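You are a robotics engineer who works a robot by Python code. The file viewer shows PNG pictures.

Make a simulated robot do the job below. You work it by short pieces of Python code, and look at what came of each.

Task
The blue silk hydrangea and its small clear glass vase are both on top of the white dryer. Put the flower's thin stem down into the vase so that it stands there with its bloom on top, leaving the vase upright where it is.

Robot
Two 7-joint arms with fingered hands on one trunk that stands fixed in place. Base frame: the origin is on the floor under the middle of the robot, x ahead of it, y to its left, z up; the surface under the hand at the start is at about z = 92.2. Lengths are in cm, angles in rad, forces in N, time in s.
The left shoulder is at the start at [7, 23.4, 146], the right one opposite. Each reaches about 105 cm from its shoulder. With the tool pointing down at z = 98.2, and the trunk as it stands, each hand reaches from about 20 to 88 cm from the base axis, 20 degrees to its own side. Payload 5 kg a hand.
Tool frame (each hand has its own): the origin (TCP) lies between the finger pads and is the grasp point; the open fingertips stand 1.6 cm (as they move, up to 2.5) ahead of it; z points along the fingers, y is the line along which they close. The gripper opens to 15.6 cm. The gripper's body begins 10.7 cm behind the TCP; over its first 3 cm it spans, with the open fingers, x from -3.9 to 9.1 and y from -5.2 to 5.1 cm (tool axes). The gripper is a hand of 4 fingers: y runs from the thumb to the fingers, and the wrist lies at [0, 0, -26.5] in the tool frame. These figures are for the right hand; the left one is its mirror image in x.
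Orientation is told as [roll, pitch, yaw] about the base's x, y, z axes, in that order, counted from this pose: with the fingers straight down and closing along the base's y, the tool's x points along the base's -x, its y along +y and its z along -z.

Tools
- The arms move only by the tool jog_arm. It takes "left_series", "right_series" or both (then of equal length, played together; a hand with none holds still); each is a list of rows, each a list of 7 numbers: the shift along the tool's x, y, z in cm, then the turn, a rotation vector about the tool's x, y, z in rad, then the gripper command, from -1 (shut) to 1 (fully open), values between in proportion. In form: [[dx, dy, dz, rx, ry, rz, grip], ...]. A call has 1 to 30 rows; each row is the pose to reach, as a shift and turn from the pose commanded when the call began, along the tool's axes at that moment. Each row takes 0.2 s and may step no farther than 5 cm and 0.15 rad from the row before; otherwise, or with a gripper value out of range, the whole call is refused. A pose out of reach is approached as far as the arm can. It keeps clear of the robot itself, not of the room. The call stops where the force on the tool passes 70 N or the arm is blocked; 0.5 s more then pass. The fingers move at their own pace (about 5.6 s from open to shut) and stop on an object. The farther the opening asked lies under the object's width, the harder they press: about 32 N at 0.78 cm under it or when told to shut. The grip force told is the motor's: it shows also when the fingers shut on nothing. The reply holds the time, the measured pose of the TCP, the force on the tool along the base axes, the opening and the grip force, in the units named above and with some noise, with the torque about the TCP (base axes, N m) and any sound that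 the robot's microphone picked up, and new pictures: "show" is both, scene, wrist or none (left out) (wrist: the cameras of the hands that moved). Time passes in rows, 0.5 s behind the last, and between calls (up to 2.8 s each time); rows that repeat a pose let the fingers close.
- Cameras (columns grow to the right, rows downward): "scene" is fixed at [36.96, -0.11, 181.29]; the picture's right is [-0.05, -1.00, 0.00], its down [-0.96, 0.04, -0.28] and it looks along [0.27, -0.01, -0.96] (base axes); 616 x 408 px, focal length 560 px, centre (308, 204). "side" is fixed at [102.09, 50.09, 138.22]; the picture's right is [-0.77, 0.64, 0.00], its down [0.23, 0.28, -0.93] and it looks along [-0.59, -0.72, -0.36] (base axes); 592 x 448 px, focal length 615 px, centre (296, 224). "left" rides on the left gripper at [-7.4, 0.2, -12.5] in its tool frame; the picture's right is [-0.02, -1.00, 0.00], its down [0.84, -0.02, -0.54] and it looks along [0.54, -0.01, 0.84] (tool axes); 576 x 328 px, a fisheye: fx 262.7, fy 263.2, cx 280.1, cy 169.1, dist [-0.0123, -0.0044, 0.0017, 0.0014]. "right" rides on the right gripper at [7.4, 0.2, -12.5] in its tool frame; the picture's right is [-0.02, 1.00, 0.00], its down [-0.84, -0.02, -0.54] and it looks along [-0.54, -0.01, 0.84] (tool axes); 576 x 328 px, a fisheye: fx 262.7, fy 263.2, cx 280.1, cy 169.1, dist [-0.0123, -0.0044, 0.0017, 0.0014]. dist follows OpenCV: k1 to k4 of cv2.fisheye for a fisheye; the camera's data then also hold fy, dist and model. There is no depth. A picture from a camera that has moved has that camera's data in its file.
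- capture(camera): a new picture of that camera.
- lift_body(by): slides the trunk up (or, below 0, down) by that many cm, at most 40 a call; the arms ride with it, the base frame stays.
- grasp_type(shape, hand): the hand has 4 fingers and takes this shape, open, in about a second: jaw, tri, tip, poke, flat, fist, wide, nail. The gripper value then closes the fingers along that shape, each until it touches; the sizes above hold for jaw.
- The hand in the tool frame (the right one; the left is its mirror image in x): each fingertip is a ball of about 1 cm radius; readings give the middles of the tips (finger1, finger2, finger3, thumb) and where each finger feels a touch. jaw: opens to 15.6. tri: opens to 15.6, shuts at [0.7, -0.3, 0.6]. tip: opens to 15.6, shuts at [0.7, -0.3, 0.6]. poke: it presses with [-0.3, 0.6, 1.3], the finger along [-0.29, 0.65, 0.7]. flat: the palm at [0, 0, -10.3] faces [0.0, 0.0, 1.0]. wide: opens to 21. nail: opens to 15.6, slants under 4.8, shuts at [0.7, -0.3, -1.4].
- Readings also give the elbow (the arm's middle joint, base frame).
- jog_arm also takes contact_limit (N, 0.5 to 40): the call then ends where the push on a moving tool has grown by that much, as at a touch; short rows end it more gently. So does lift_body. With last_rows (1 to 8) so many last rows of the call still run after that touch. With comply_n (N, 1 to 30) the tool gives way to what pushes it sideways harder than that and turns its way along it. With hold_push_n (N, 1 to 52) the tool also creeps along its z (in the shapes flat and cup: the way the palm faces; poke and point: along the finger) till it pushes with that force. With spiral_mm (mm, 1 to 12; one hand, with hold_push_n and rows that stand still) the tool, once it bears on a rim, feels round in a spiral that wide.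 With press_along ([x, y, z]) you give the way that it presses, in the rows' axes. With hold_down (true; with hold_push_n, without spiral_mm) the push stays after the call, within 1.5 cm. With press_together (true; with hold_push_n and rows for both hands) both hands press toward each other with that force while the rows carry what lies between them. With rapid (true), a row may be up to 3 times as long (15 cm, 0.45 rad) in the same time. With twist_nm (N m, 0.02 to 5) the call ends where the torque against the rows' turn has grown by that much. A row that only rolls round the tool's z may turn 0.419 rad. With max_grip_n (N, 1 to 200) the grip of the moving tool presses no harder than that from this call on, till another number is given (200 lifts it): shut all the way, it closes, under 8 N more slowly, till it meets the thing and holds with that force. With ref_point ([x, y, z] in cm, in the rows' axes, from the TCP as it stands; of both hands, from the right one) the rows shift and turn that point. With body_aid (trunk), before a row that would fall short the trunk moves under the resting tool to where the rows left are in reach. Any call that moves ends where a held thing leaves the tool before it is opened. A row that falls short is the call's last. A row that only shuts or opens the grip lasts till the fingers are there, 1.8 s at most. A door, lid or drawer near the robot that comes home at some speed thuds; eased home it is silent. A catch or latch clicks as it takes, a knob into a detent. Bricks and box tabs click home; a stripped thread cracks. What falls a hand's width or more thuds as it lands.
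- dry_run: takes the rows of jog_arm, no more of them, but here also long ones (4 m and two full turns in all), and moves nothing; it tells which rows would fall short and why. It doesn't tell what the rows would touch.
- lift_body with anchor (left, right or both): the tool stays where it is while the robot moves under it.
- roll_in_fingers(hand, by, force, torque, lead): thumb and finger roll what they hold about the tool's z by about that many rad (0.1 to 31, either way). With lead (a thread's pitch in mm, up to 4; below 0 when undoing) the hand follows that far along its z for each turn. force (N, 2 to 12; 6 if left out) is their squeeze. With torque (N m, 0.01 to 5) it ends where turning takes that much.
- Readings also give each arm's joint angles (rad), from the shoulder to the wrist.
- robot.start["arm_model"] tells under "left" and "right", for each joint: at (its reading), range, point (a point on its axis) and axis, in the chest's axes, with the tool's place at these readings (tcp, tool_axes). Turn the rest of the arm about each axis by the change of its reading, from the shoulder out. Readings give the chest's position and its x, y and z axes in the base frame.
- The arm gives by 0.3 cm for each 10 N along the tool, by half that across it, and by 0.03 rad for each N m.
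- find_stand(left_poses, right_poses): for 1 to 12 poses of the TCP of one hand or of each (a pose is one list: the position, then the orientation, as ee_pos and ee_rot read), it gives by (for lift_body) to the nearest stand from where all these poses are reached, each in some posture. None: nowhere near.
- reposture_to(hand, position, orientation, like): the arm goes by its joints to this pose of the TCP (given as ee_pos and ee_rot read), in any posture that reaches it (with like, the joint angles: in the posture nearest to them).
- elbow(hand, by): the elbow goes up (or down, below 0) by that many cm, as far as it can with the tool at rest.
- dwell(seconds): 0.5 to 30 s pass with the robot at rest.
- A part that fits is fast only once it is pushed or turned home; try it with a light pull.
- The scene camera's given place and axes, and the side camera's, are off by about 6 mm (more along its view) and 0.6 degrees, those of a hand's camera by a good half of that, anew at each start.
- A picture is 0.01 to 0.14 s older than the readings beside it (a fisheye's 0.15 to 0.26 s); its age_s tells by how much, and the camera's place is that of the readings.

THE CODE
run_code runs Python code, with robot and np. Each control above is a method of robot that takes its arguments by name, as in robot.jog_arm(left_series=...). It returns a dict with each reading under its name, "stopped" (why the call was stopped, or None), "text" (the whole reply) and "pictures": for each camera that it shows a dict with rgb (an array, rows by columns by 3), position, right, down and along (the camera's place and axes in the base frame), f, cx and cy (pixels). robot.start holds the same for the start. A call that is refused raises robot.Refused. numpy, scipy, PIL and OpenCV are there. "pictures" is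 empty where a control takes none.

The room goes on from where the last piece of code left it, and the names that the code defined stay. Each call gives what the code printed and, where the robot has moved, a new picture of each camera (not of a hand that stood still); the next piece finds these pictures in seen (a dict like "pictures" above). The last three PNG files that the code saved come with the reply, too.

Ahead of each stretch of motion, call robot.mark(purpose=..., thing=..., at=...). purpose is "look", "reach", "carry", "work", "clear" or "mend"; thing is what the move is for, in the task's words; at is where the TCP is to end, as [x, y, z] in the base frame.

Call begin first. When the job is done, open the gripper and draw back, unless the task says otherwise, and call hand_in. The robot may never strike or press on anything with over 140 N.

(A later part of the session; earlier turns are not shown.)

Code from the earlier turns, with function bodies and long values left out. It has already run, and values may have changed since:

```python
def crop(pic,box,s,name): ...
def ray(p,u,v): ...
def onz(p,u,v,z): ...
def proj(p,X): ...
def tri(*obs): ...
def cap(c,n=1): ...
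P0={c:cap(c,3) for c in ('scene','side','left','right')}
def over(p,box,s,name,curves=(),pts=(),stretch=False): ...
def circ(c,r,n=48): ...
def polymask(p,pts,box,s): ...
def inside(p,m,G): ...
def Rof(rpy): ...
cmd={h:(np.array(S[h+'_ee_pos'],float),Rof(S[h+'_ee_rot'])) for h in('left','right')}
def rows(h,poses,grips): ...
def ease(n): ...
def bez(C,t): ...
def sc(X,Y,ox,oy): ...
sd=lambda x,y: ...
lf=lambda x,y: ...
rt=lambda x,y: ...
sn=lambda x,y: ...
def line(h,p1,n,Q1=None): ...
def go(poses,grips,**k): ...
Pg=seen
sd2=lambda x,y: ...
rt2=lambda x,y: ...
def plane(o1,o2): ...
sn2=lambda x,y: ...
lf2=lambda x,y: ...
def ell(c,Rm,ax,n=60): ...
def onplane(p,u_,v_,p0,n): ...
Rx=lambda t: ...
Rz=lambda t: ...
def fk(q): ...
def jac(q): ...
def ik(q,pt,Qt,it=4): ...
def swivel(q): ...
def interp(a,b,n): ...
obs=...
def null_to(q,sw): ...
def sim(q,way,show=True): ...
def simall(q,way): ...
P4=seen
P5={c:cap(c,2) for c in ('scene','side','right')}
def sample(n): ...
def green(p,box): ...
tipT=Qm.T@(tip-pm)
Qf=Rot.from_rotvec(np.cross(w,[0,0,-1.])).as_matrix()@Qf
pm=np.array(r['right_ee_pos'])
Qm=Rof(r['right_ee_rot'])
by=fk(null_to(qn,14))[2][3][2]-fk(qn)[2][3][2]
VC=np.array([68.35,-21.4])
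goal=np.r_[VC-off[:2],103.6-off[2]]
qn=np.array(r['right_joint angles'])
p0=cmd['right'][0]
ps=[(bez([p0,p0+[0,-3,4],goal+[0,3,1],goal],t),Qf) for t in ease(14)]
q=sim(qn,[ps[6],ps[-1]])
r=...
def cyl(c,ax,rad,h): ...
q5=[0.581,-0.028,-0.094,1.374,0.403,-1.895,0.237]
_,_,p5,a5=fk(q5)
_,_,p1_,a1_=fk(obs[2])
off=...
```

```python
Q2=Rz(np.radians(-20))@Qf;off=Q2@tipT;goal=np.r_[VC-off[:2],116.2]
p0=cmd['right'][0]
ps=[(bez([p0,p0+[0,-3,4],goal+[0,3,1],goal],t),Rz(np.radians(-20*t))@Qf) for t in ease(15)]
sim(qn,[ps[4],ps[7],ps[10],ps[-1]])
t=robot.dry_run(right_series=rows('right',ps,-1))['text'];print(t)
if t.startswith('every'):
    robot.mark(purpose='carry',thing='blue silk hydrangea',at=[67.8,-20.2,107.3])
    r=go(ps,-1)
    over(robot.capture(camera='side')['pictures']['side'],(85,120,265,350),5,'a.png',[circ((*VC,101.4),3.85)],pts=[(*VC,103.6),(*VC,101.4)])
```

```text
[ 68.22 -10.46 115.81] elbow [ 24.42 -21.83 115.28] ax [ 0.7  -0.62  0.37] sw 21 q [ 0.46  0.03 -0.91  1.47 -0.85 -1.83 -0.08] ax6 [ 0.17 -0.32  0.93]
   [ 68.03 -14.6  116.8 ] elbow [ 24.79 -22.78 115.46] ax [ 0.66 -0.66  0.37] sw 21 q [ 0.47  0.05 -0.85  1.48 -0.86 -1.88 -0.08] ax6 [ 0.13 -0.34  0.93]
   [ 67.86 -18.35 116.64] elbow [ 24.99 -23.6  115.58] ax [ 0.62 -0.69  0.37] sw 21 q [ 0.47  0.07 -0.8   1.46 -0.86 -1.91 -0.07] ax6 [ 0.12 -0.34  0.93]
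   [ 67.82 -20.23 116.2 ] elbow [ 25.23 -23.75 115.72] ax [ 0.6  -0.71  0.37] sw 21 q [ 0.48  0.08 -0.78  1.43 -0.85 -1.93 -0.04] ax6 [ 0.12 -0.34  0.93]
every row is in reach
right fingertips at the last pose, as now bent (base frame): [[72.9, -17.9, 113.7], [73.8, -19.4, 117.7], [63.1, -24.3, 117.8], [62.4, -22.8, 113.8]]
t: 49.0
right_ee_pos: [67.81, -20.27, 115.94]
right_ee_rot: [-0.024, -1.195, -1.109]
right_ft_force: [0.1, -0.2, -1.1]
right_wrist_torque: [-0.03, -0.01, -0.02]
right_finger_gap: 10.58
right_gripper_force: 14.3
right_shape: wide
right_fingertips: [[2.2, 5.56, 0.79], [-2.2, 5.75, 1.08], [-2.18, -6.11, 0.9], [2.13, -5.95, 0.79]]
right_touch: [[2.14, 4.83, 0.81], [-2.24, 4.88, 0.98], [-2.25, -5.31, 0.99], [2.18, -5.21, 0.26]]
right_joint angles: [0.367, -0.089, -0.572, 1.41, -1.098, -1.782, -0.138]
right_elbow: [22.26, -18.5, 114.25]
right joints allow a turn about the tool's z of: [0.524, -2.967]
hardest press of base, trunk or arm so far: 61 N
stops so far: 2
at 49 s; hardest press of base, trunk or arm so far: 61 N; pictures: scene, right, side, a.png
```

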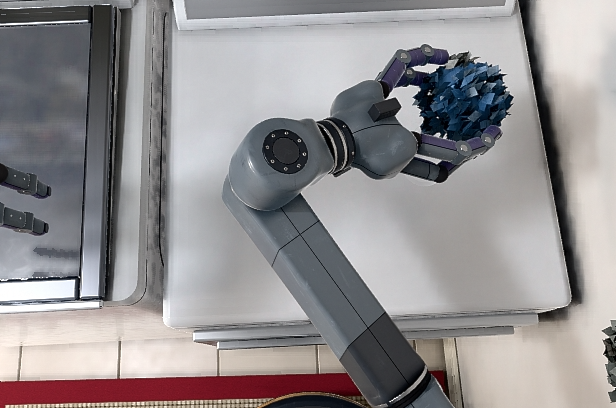

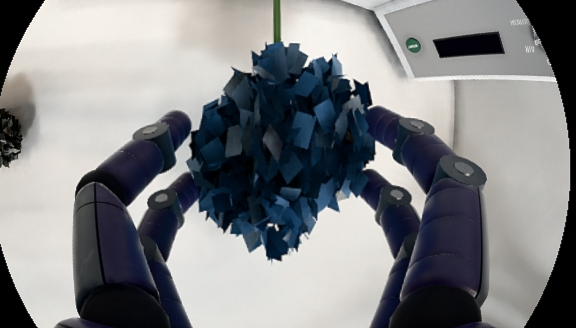

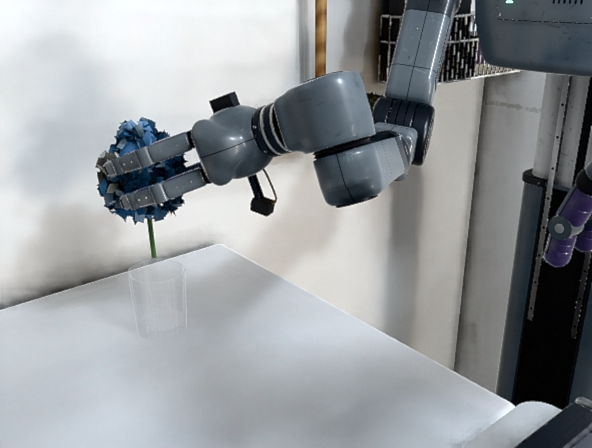

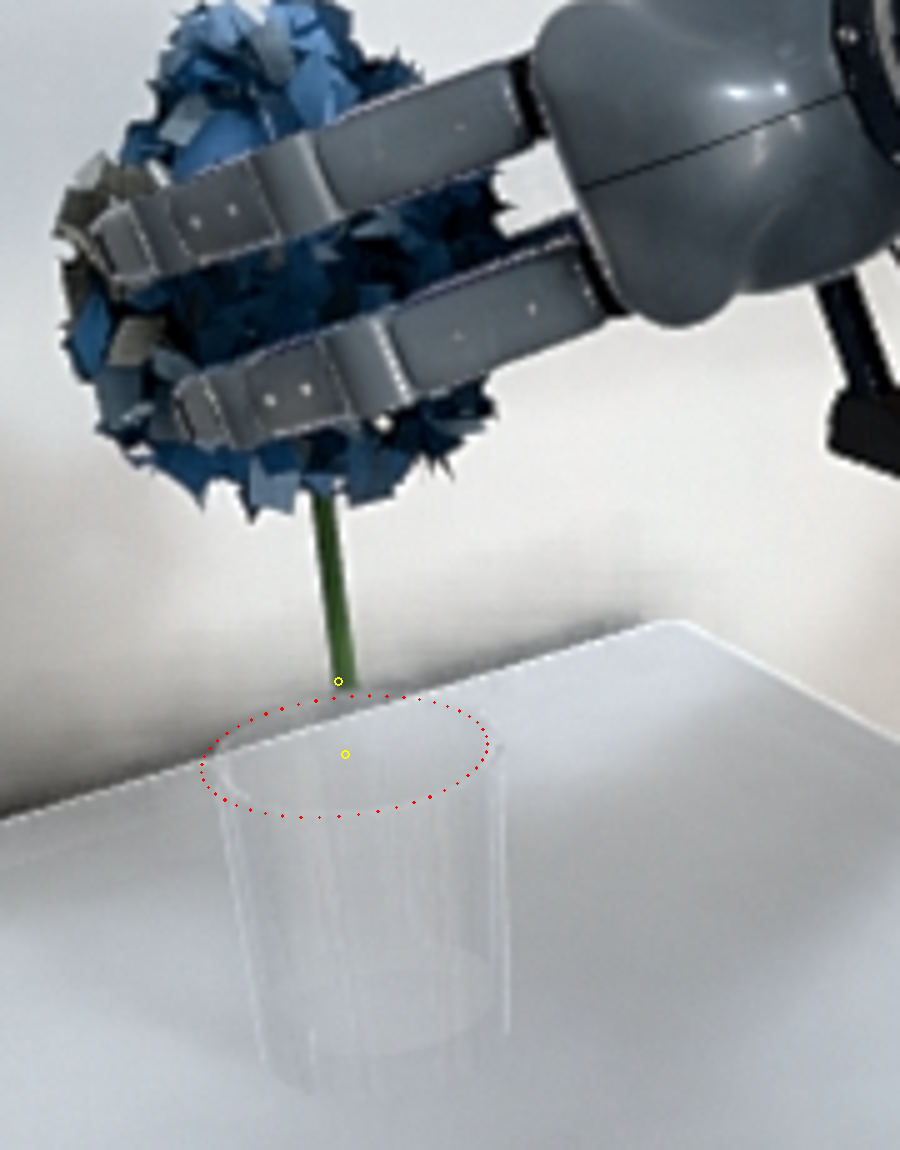

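```python
p0=cmd['right'][0];xy=p0[:2]+[-.15,.1]
zs=[115.6,114.5,113,111.5,110.3,109.6,109.2]+list(np.arange(108.9,106.1,-.2))
ps=[(np.r_[p0[:2]+(xy-p0[:2])*min(1,(i+1)/3),z],Q2) for i,z in enumerate(zs)]
sim(np.array(r['right_joint angles']),[ps[-1]])
robot.mark(purpose='carry',thing='blue silk hydrangea',at=[67.7,-20.1,107.3])
r=go(ps,-1,contact_limit=2.5)
over(robot.capture(camera='side')['pictures']['side'],(85,150,265,350),5,'a.png')
```

```text
[ 67.67 -20.13 106.1 ] elbow [ 20.38 -18.61 113.63] ax [ 0.55 -0.83  0.11] sw 5 q [ 0.31 -0.08 -0.59  1.24 -1.09 -1.7   0.07] ax6 [ 0.22 -0.29  0.93]
t: 54.4
right_ee_pos: [67.64, -20.11, 107.34]
right_ee_rot: [-0.022, -1.197, -1.109]
right_ft_force: [0.4, -0.2, 1.2]
right_wrist_torque: [-0.09, -0.04, 0.01]
right_finger_gap: 10.58
right_gripper_force: 13.5
right_shape: wide
right_fingertips: [[2.2, 5.56, 0.79], [-2.2, 5.75, 1.08], [-2.18, -6.11, 0.9], [2.13, -5.95, 0.79]]
right_touch: [[2.16, 4.83, 0.86], [-2.19, 4.87, 0.99], [-2.21, -5.24, 0.86], [2.16, -5.28, 0.31]]
right_joint angles: [0.314, -0.086, -0.583, 1.269, -1.093, -1.707, 0.038]
right_elbow: [20.55, -18.61, 113.49]
right joints allow a turn about the tool's z of: [0.524, -3.316]
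hardest press of base, trunk or arm so far: 61 N
stops so far: 2
stopped in row 17 (right hand): the force on the tool changed by as much as was asked; the commanded pose now lies on the row's line, as far along as the tool got
at 54 s; hardest press of base, trunk or arm so far: 61 N; pictures: scene, right, side, a.png
```

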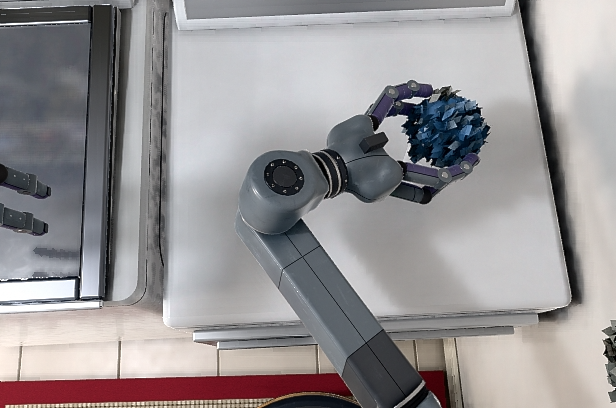

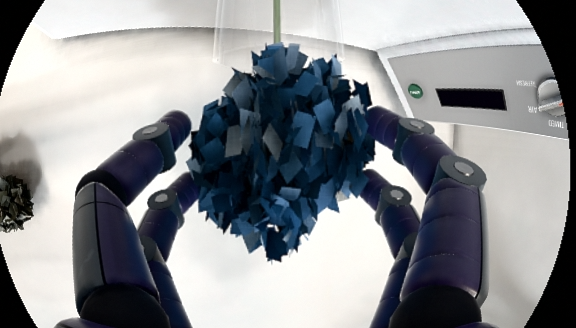

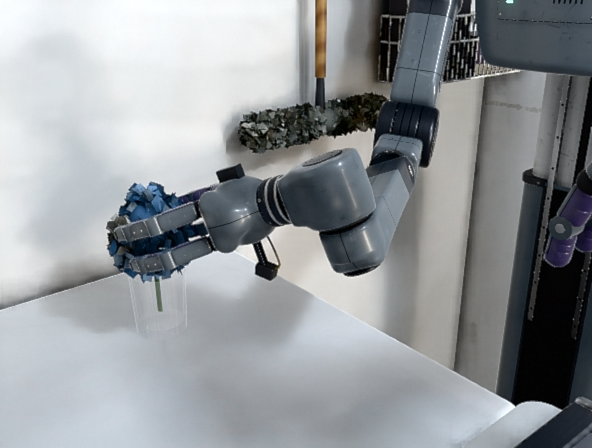

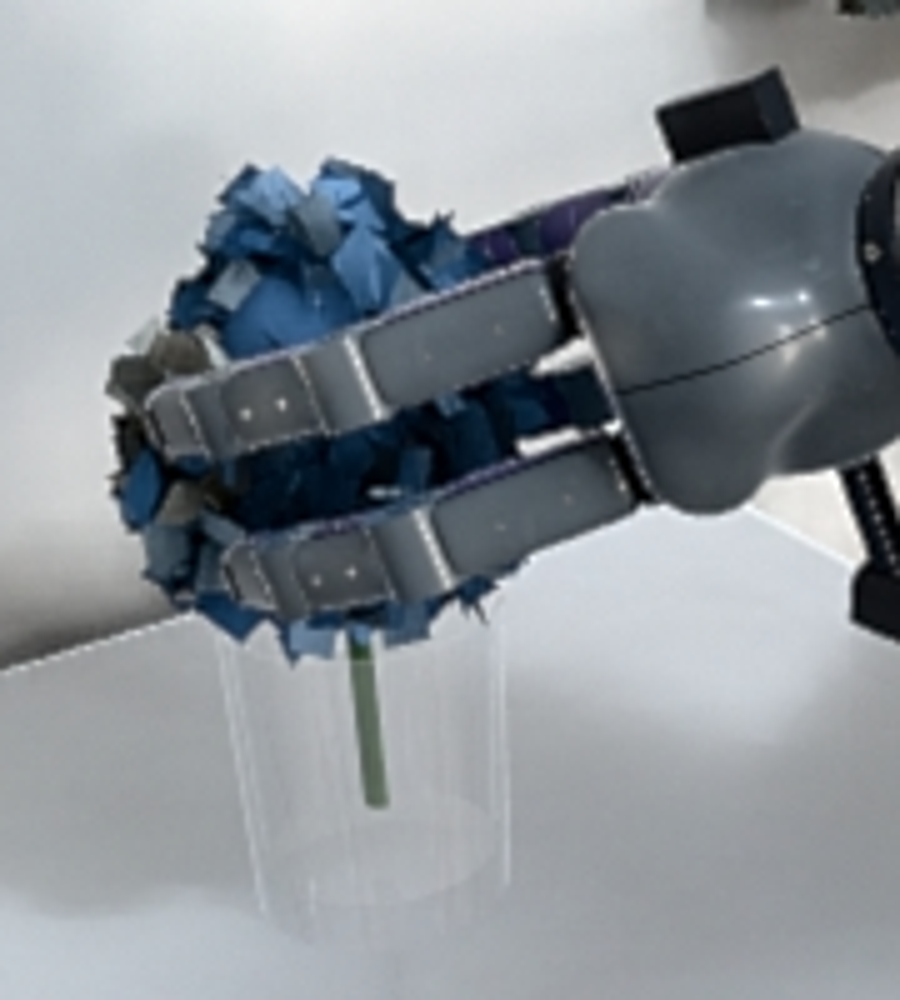

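```python
cmd['right']=(np.array([67.67,-20.13,107.34]),Q2)
pe=cmd['right'][0]-13*Q2[:,2]
robot.mark(purpose='clear',thing='blue silk hydrangea',at=[round(float(x),1) for x in pe])
r=go([cmd['right']]*14,list(np.linspace(.1,1,14)))
```

```text
t: 61.0
right_ee_pos: [67.66, -20.12, 107.32]
right_ee_rot: [-0.022, -1.195, -1.109]
right_ft_force: [1.1, 0.2, -0.7]
right_mean force: [-0.11, 0.21, 0.03]
right_wrist_torque: [-0.04, 0.03, 0.03]
right_finger_gap: 20.81
right_gripper_force: 0.0
right_shape: wide
right_fingertips: [[2.26, 11.39, -1.02], [-2.18, 11.62, -1.07], [-2.21, -11.5, -0.97], [2.2, -11.45, -1.42]]
right_joint angles: [0.314, -0.086, -0.583, 1.269, -1.091, -1.707, 0.037]
right_elbow: [20.55, -18.61, 113.49]
right joints allow a turn about the tool's z of: [0.524, -3.316]
hardest press of base, trunk or arm so far: 61 N
stops so far: 2
at 61 s; hardest press of base, trunk or arm so far: 61 N; pictures: scene, right, side
```

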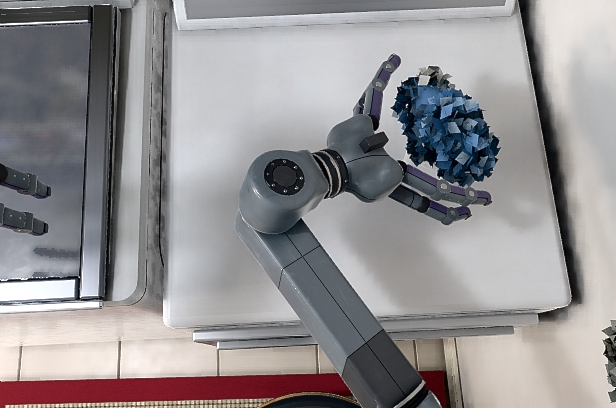

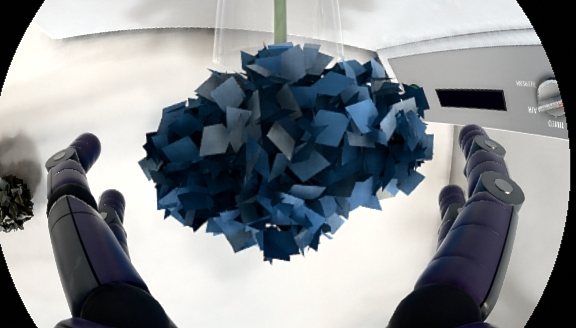

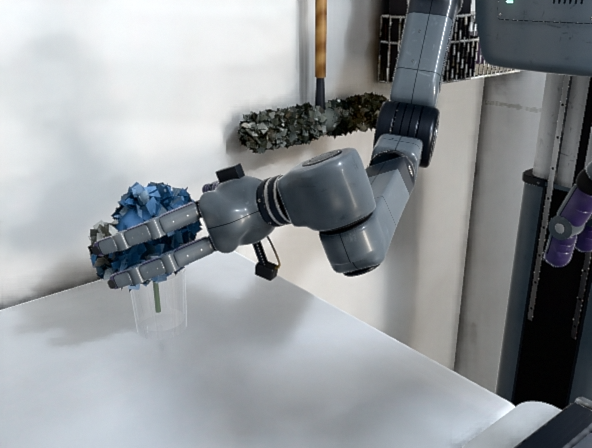

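```python
ps=line('right',pe,10)
q=sim(np.array(r['right_joint angles']),[ps[-1]])
t=robot.dry_run(right_series=rows('right',ps,1))['text'];print(t)
if t.startswith('every'):
    r=go(ps,1)
    PE={c:cap(c,2) for c in('side','right','scene')}
    over(PE['side'],(70,160,250,350),5,'a.png',[circ((68.1,-21.2,92.4),3.6)])
    over(PE['right'],(170,0,400,200),4,'b.png')
```

```text
[ 62.57  -9.11 111.97] elbow [ 19.59 -13.   114.63] ax [ 0.67 -0.74  0.03] sw 0 q [ 0.31 -0.24 -0.7   1.27 -1.19 -1.89  0.02] ax6 [ 0.17 -0.31  0.93]
every row is in reach
right fingertips at the last pose, as now bent (base frame): [[72.2, -2.7, 110.3], [73.1, -4.0, 114.4], [52.2, -13.9, 114.6], [51.3, -12.1, 110.6]]
t: 63.4
right_ee_pos: [62.73, -9.06, 112.12]
right_ee_rot: [-0.022, -1.195, -1.109]
right_ft_force: [-0.2, 0.0, -0.6]
right_wrist_torque: [-0.03, 0.01, -0.01]
right_finger_gap: 20.82
right_gripper_force: 0.0
right_shape: wide
right_fingertips: [[2.26, 11.39, -1.02], [-2.18, 11.62, -1.07], [-2.21, -11.5, -0.97], [2.2, -11.45, -1.42]]
right_joint angles: [0.408, -0.119, -0.867, 1.299, -0.96, -2.002, 0.075]
right_elbow: [22.78, -16.91, 115.14]
right joints allow a turn about the tool's z of: [0.175, -2.967]
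hardest press of base, trunk or arm so far: 61 N
stops so far: 2
at 63 s; hardest press of base, trunk or arm so far: 61 N; pictures: scene, right, side, a.png, b.png
```

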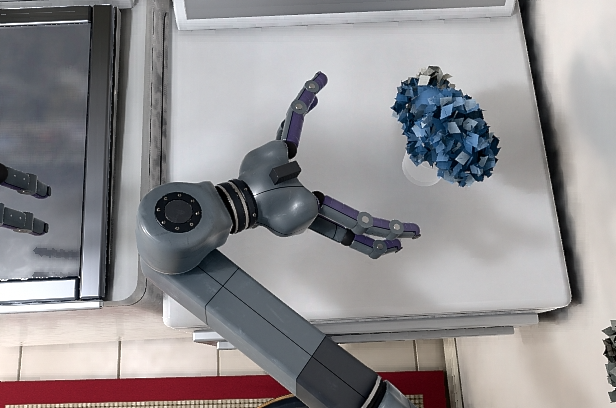

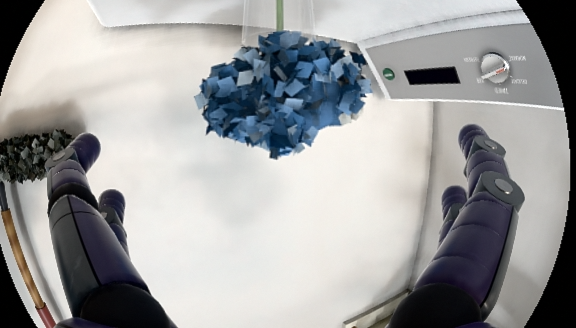

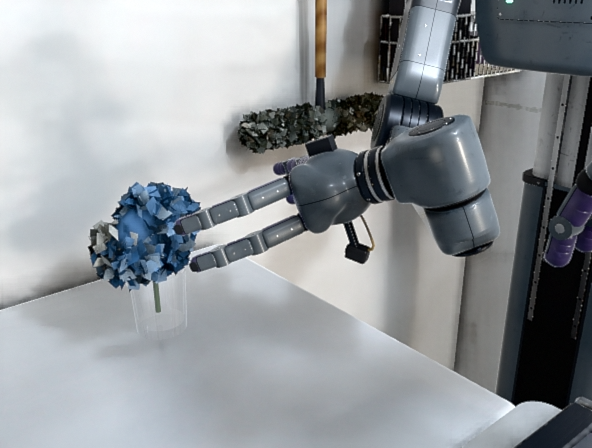

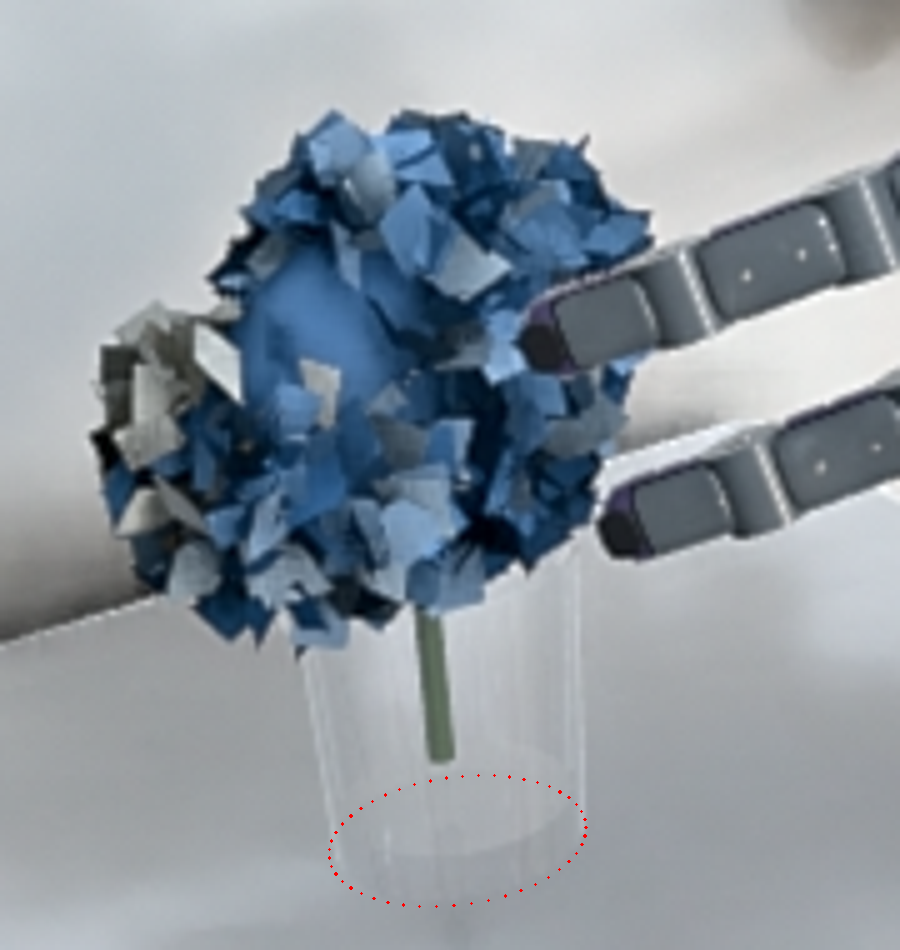

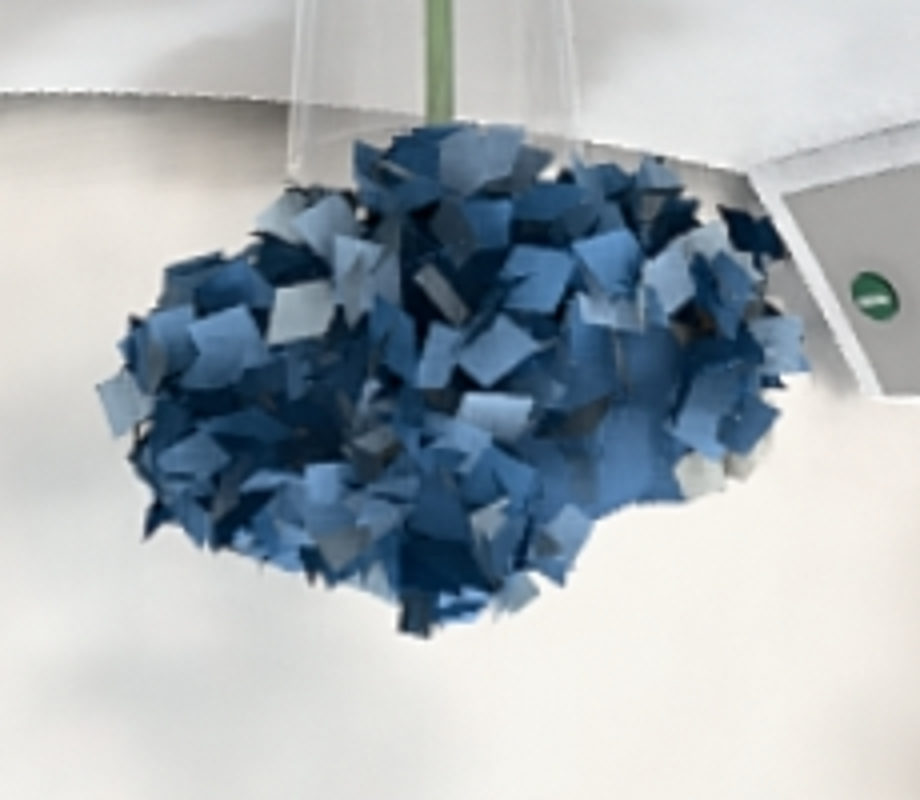

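Request:
hand_in()

```text
Handed in.
```

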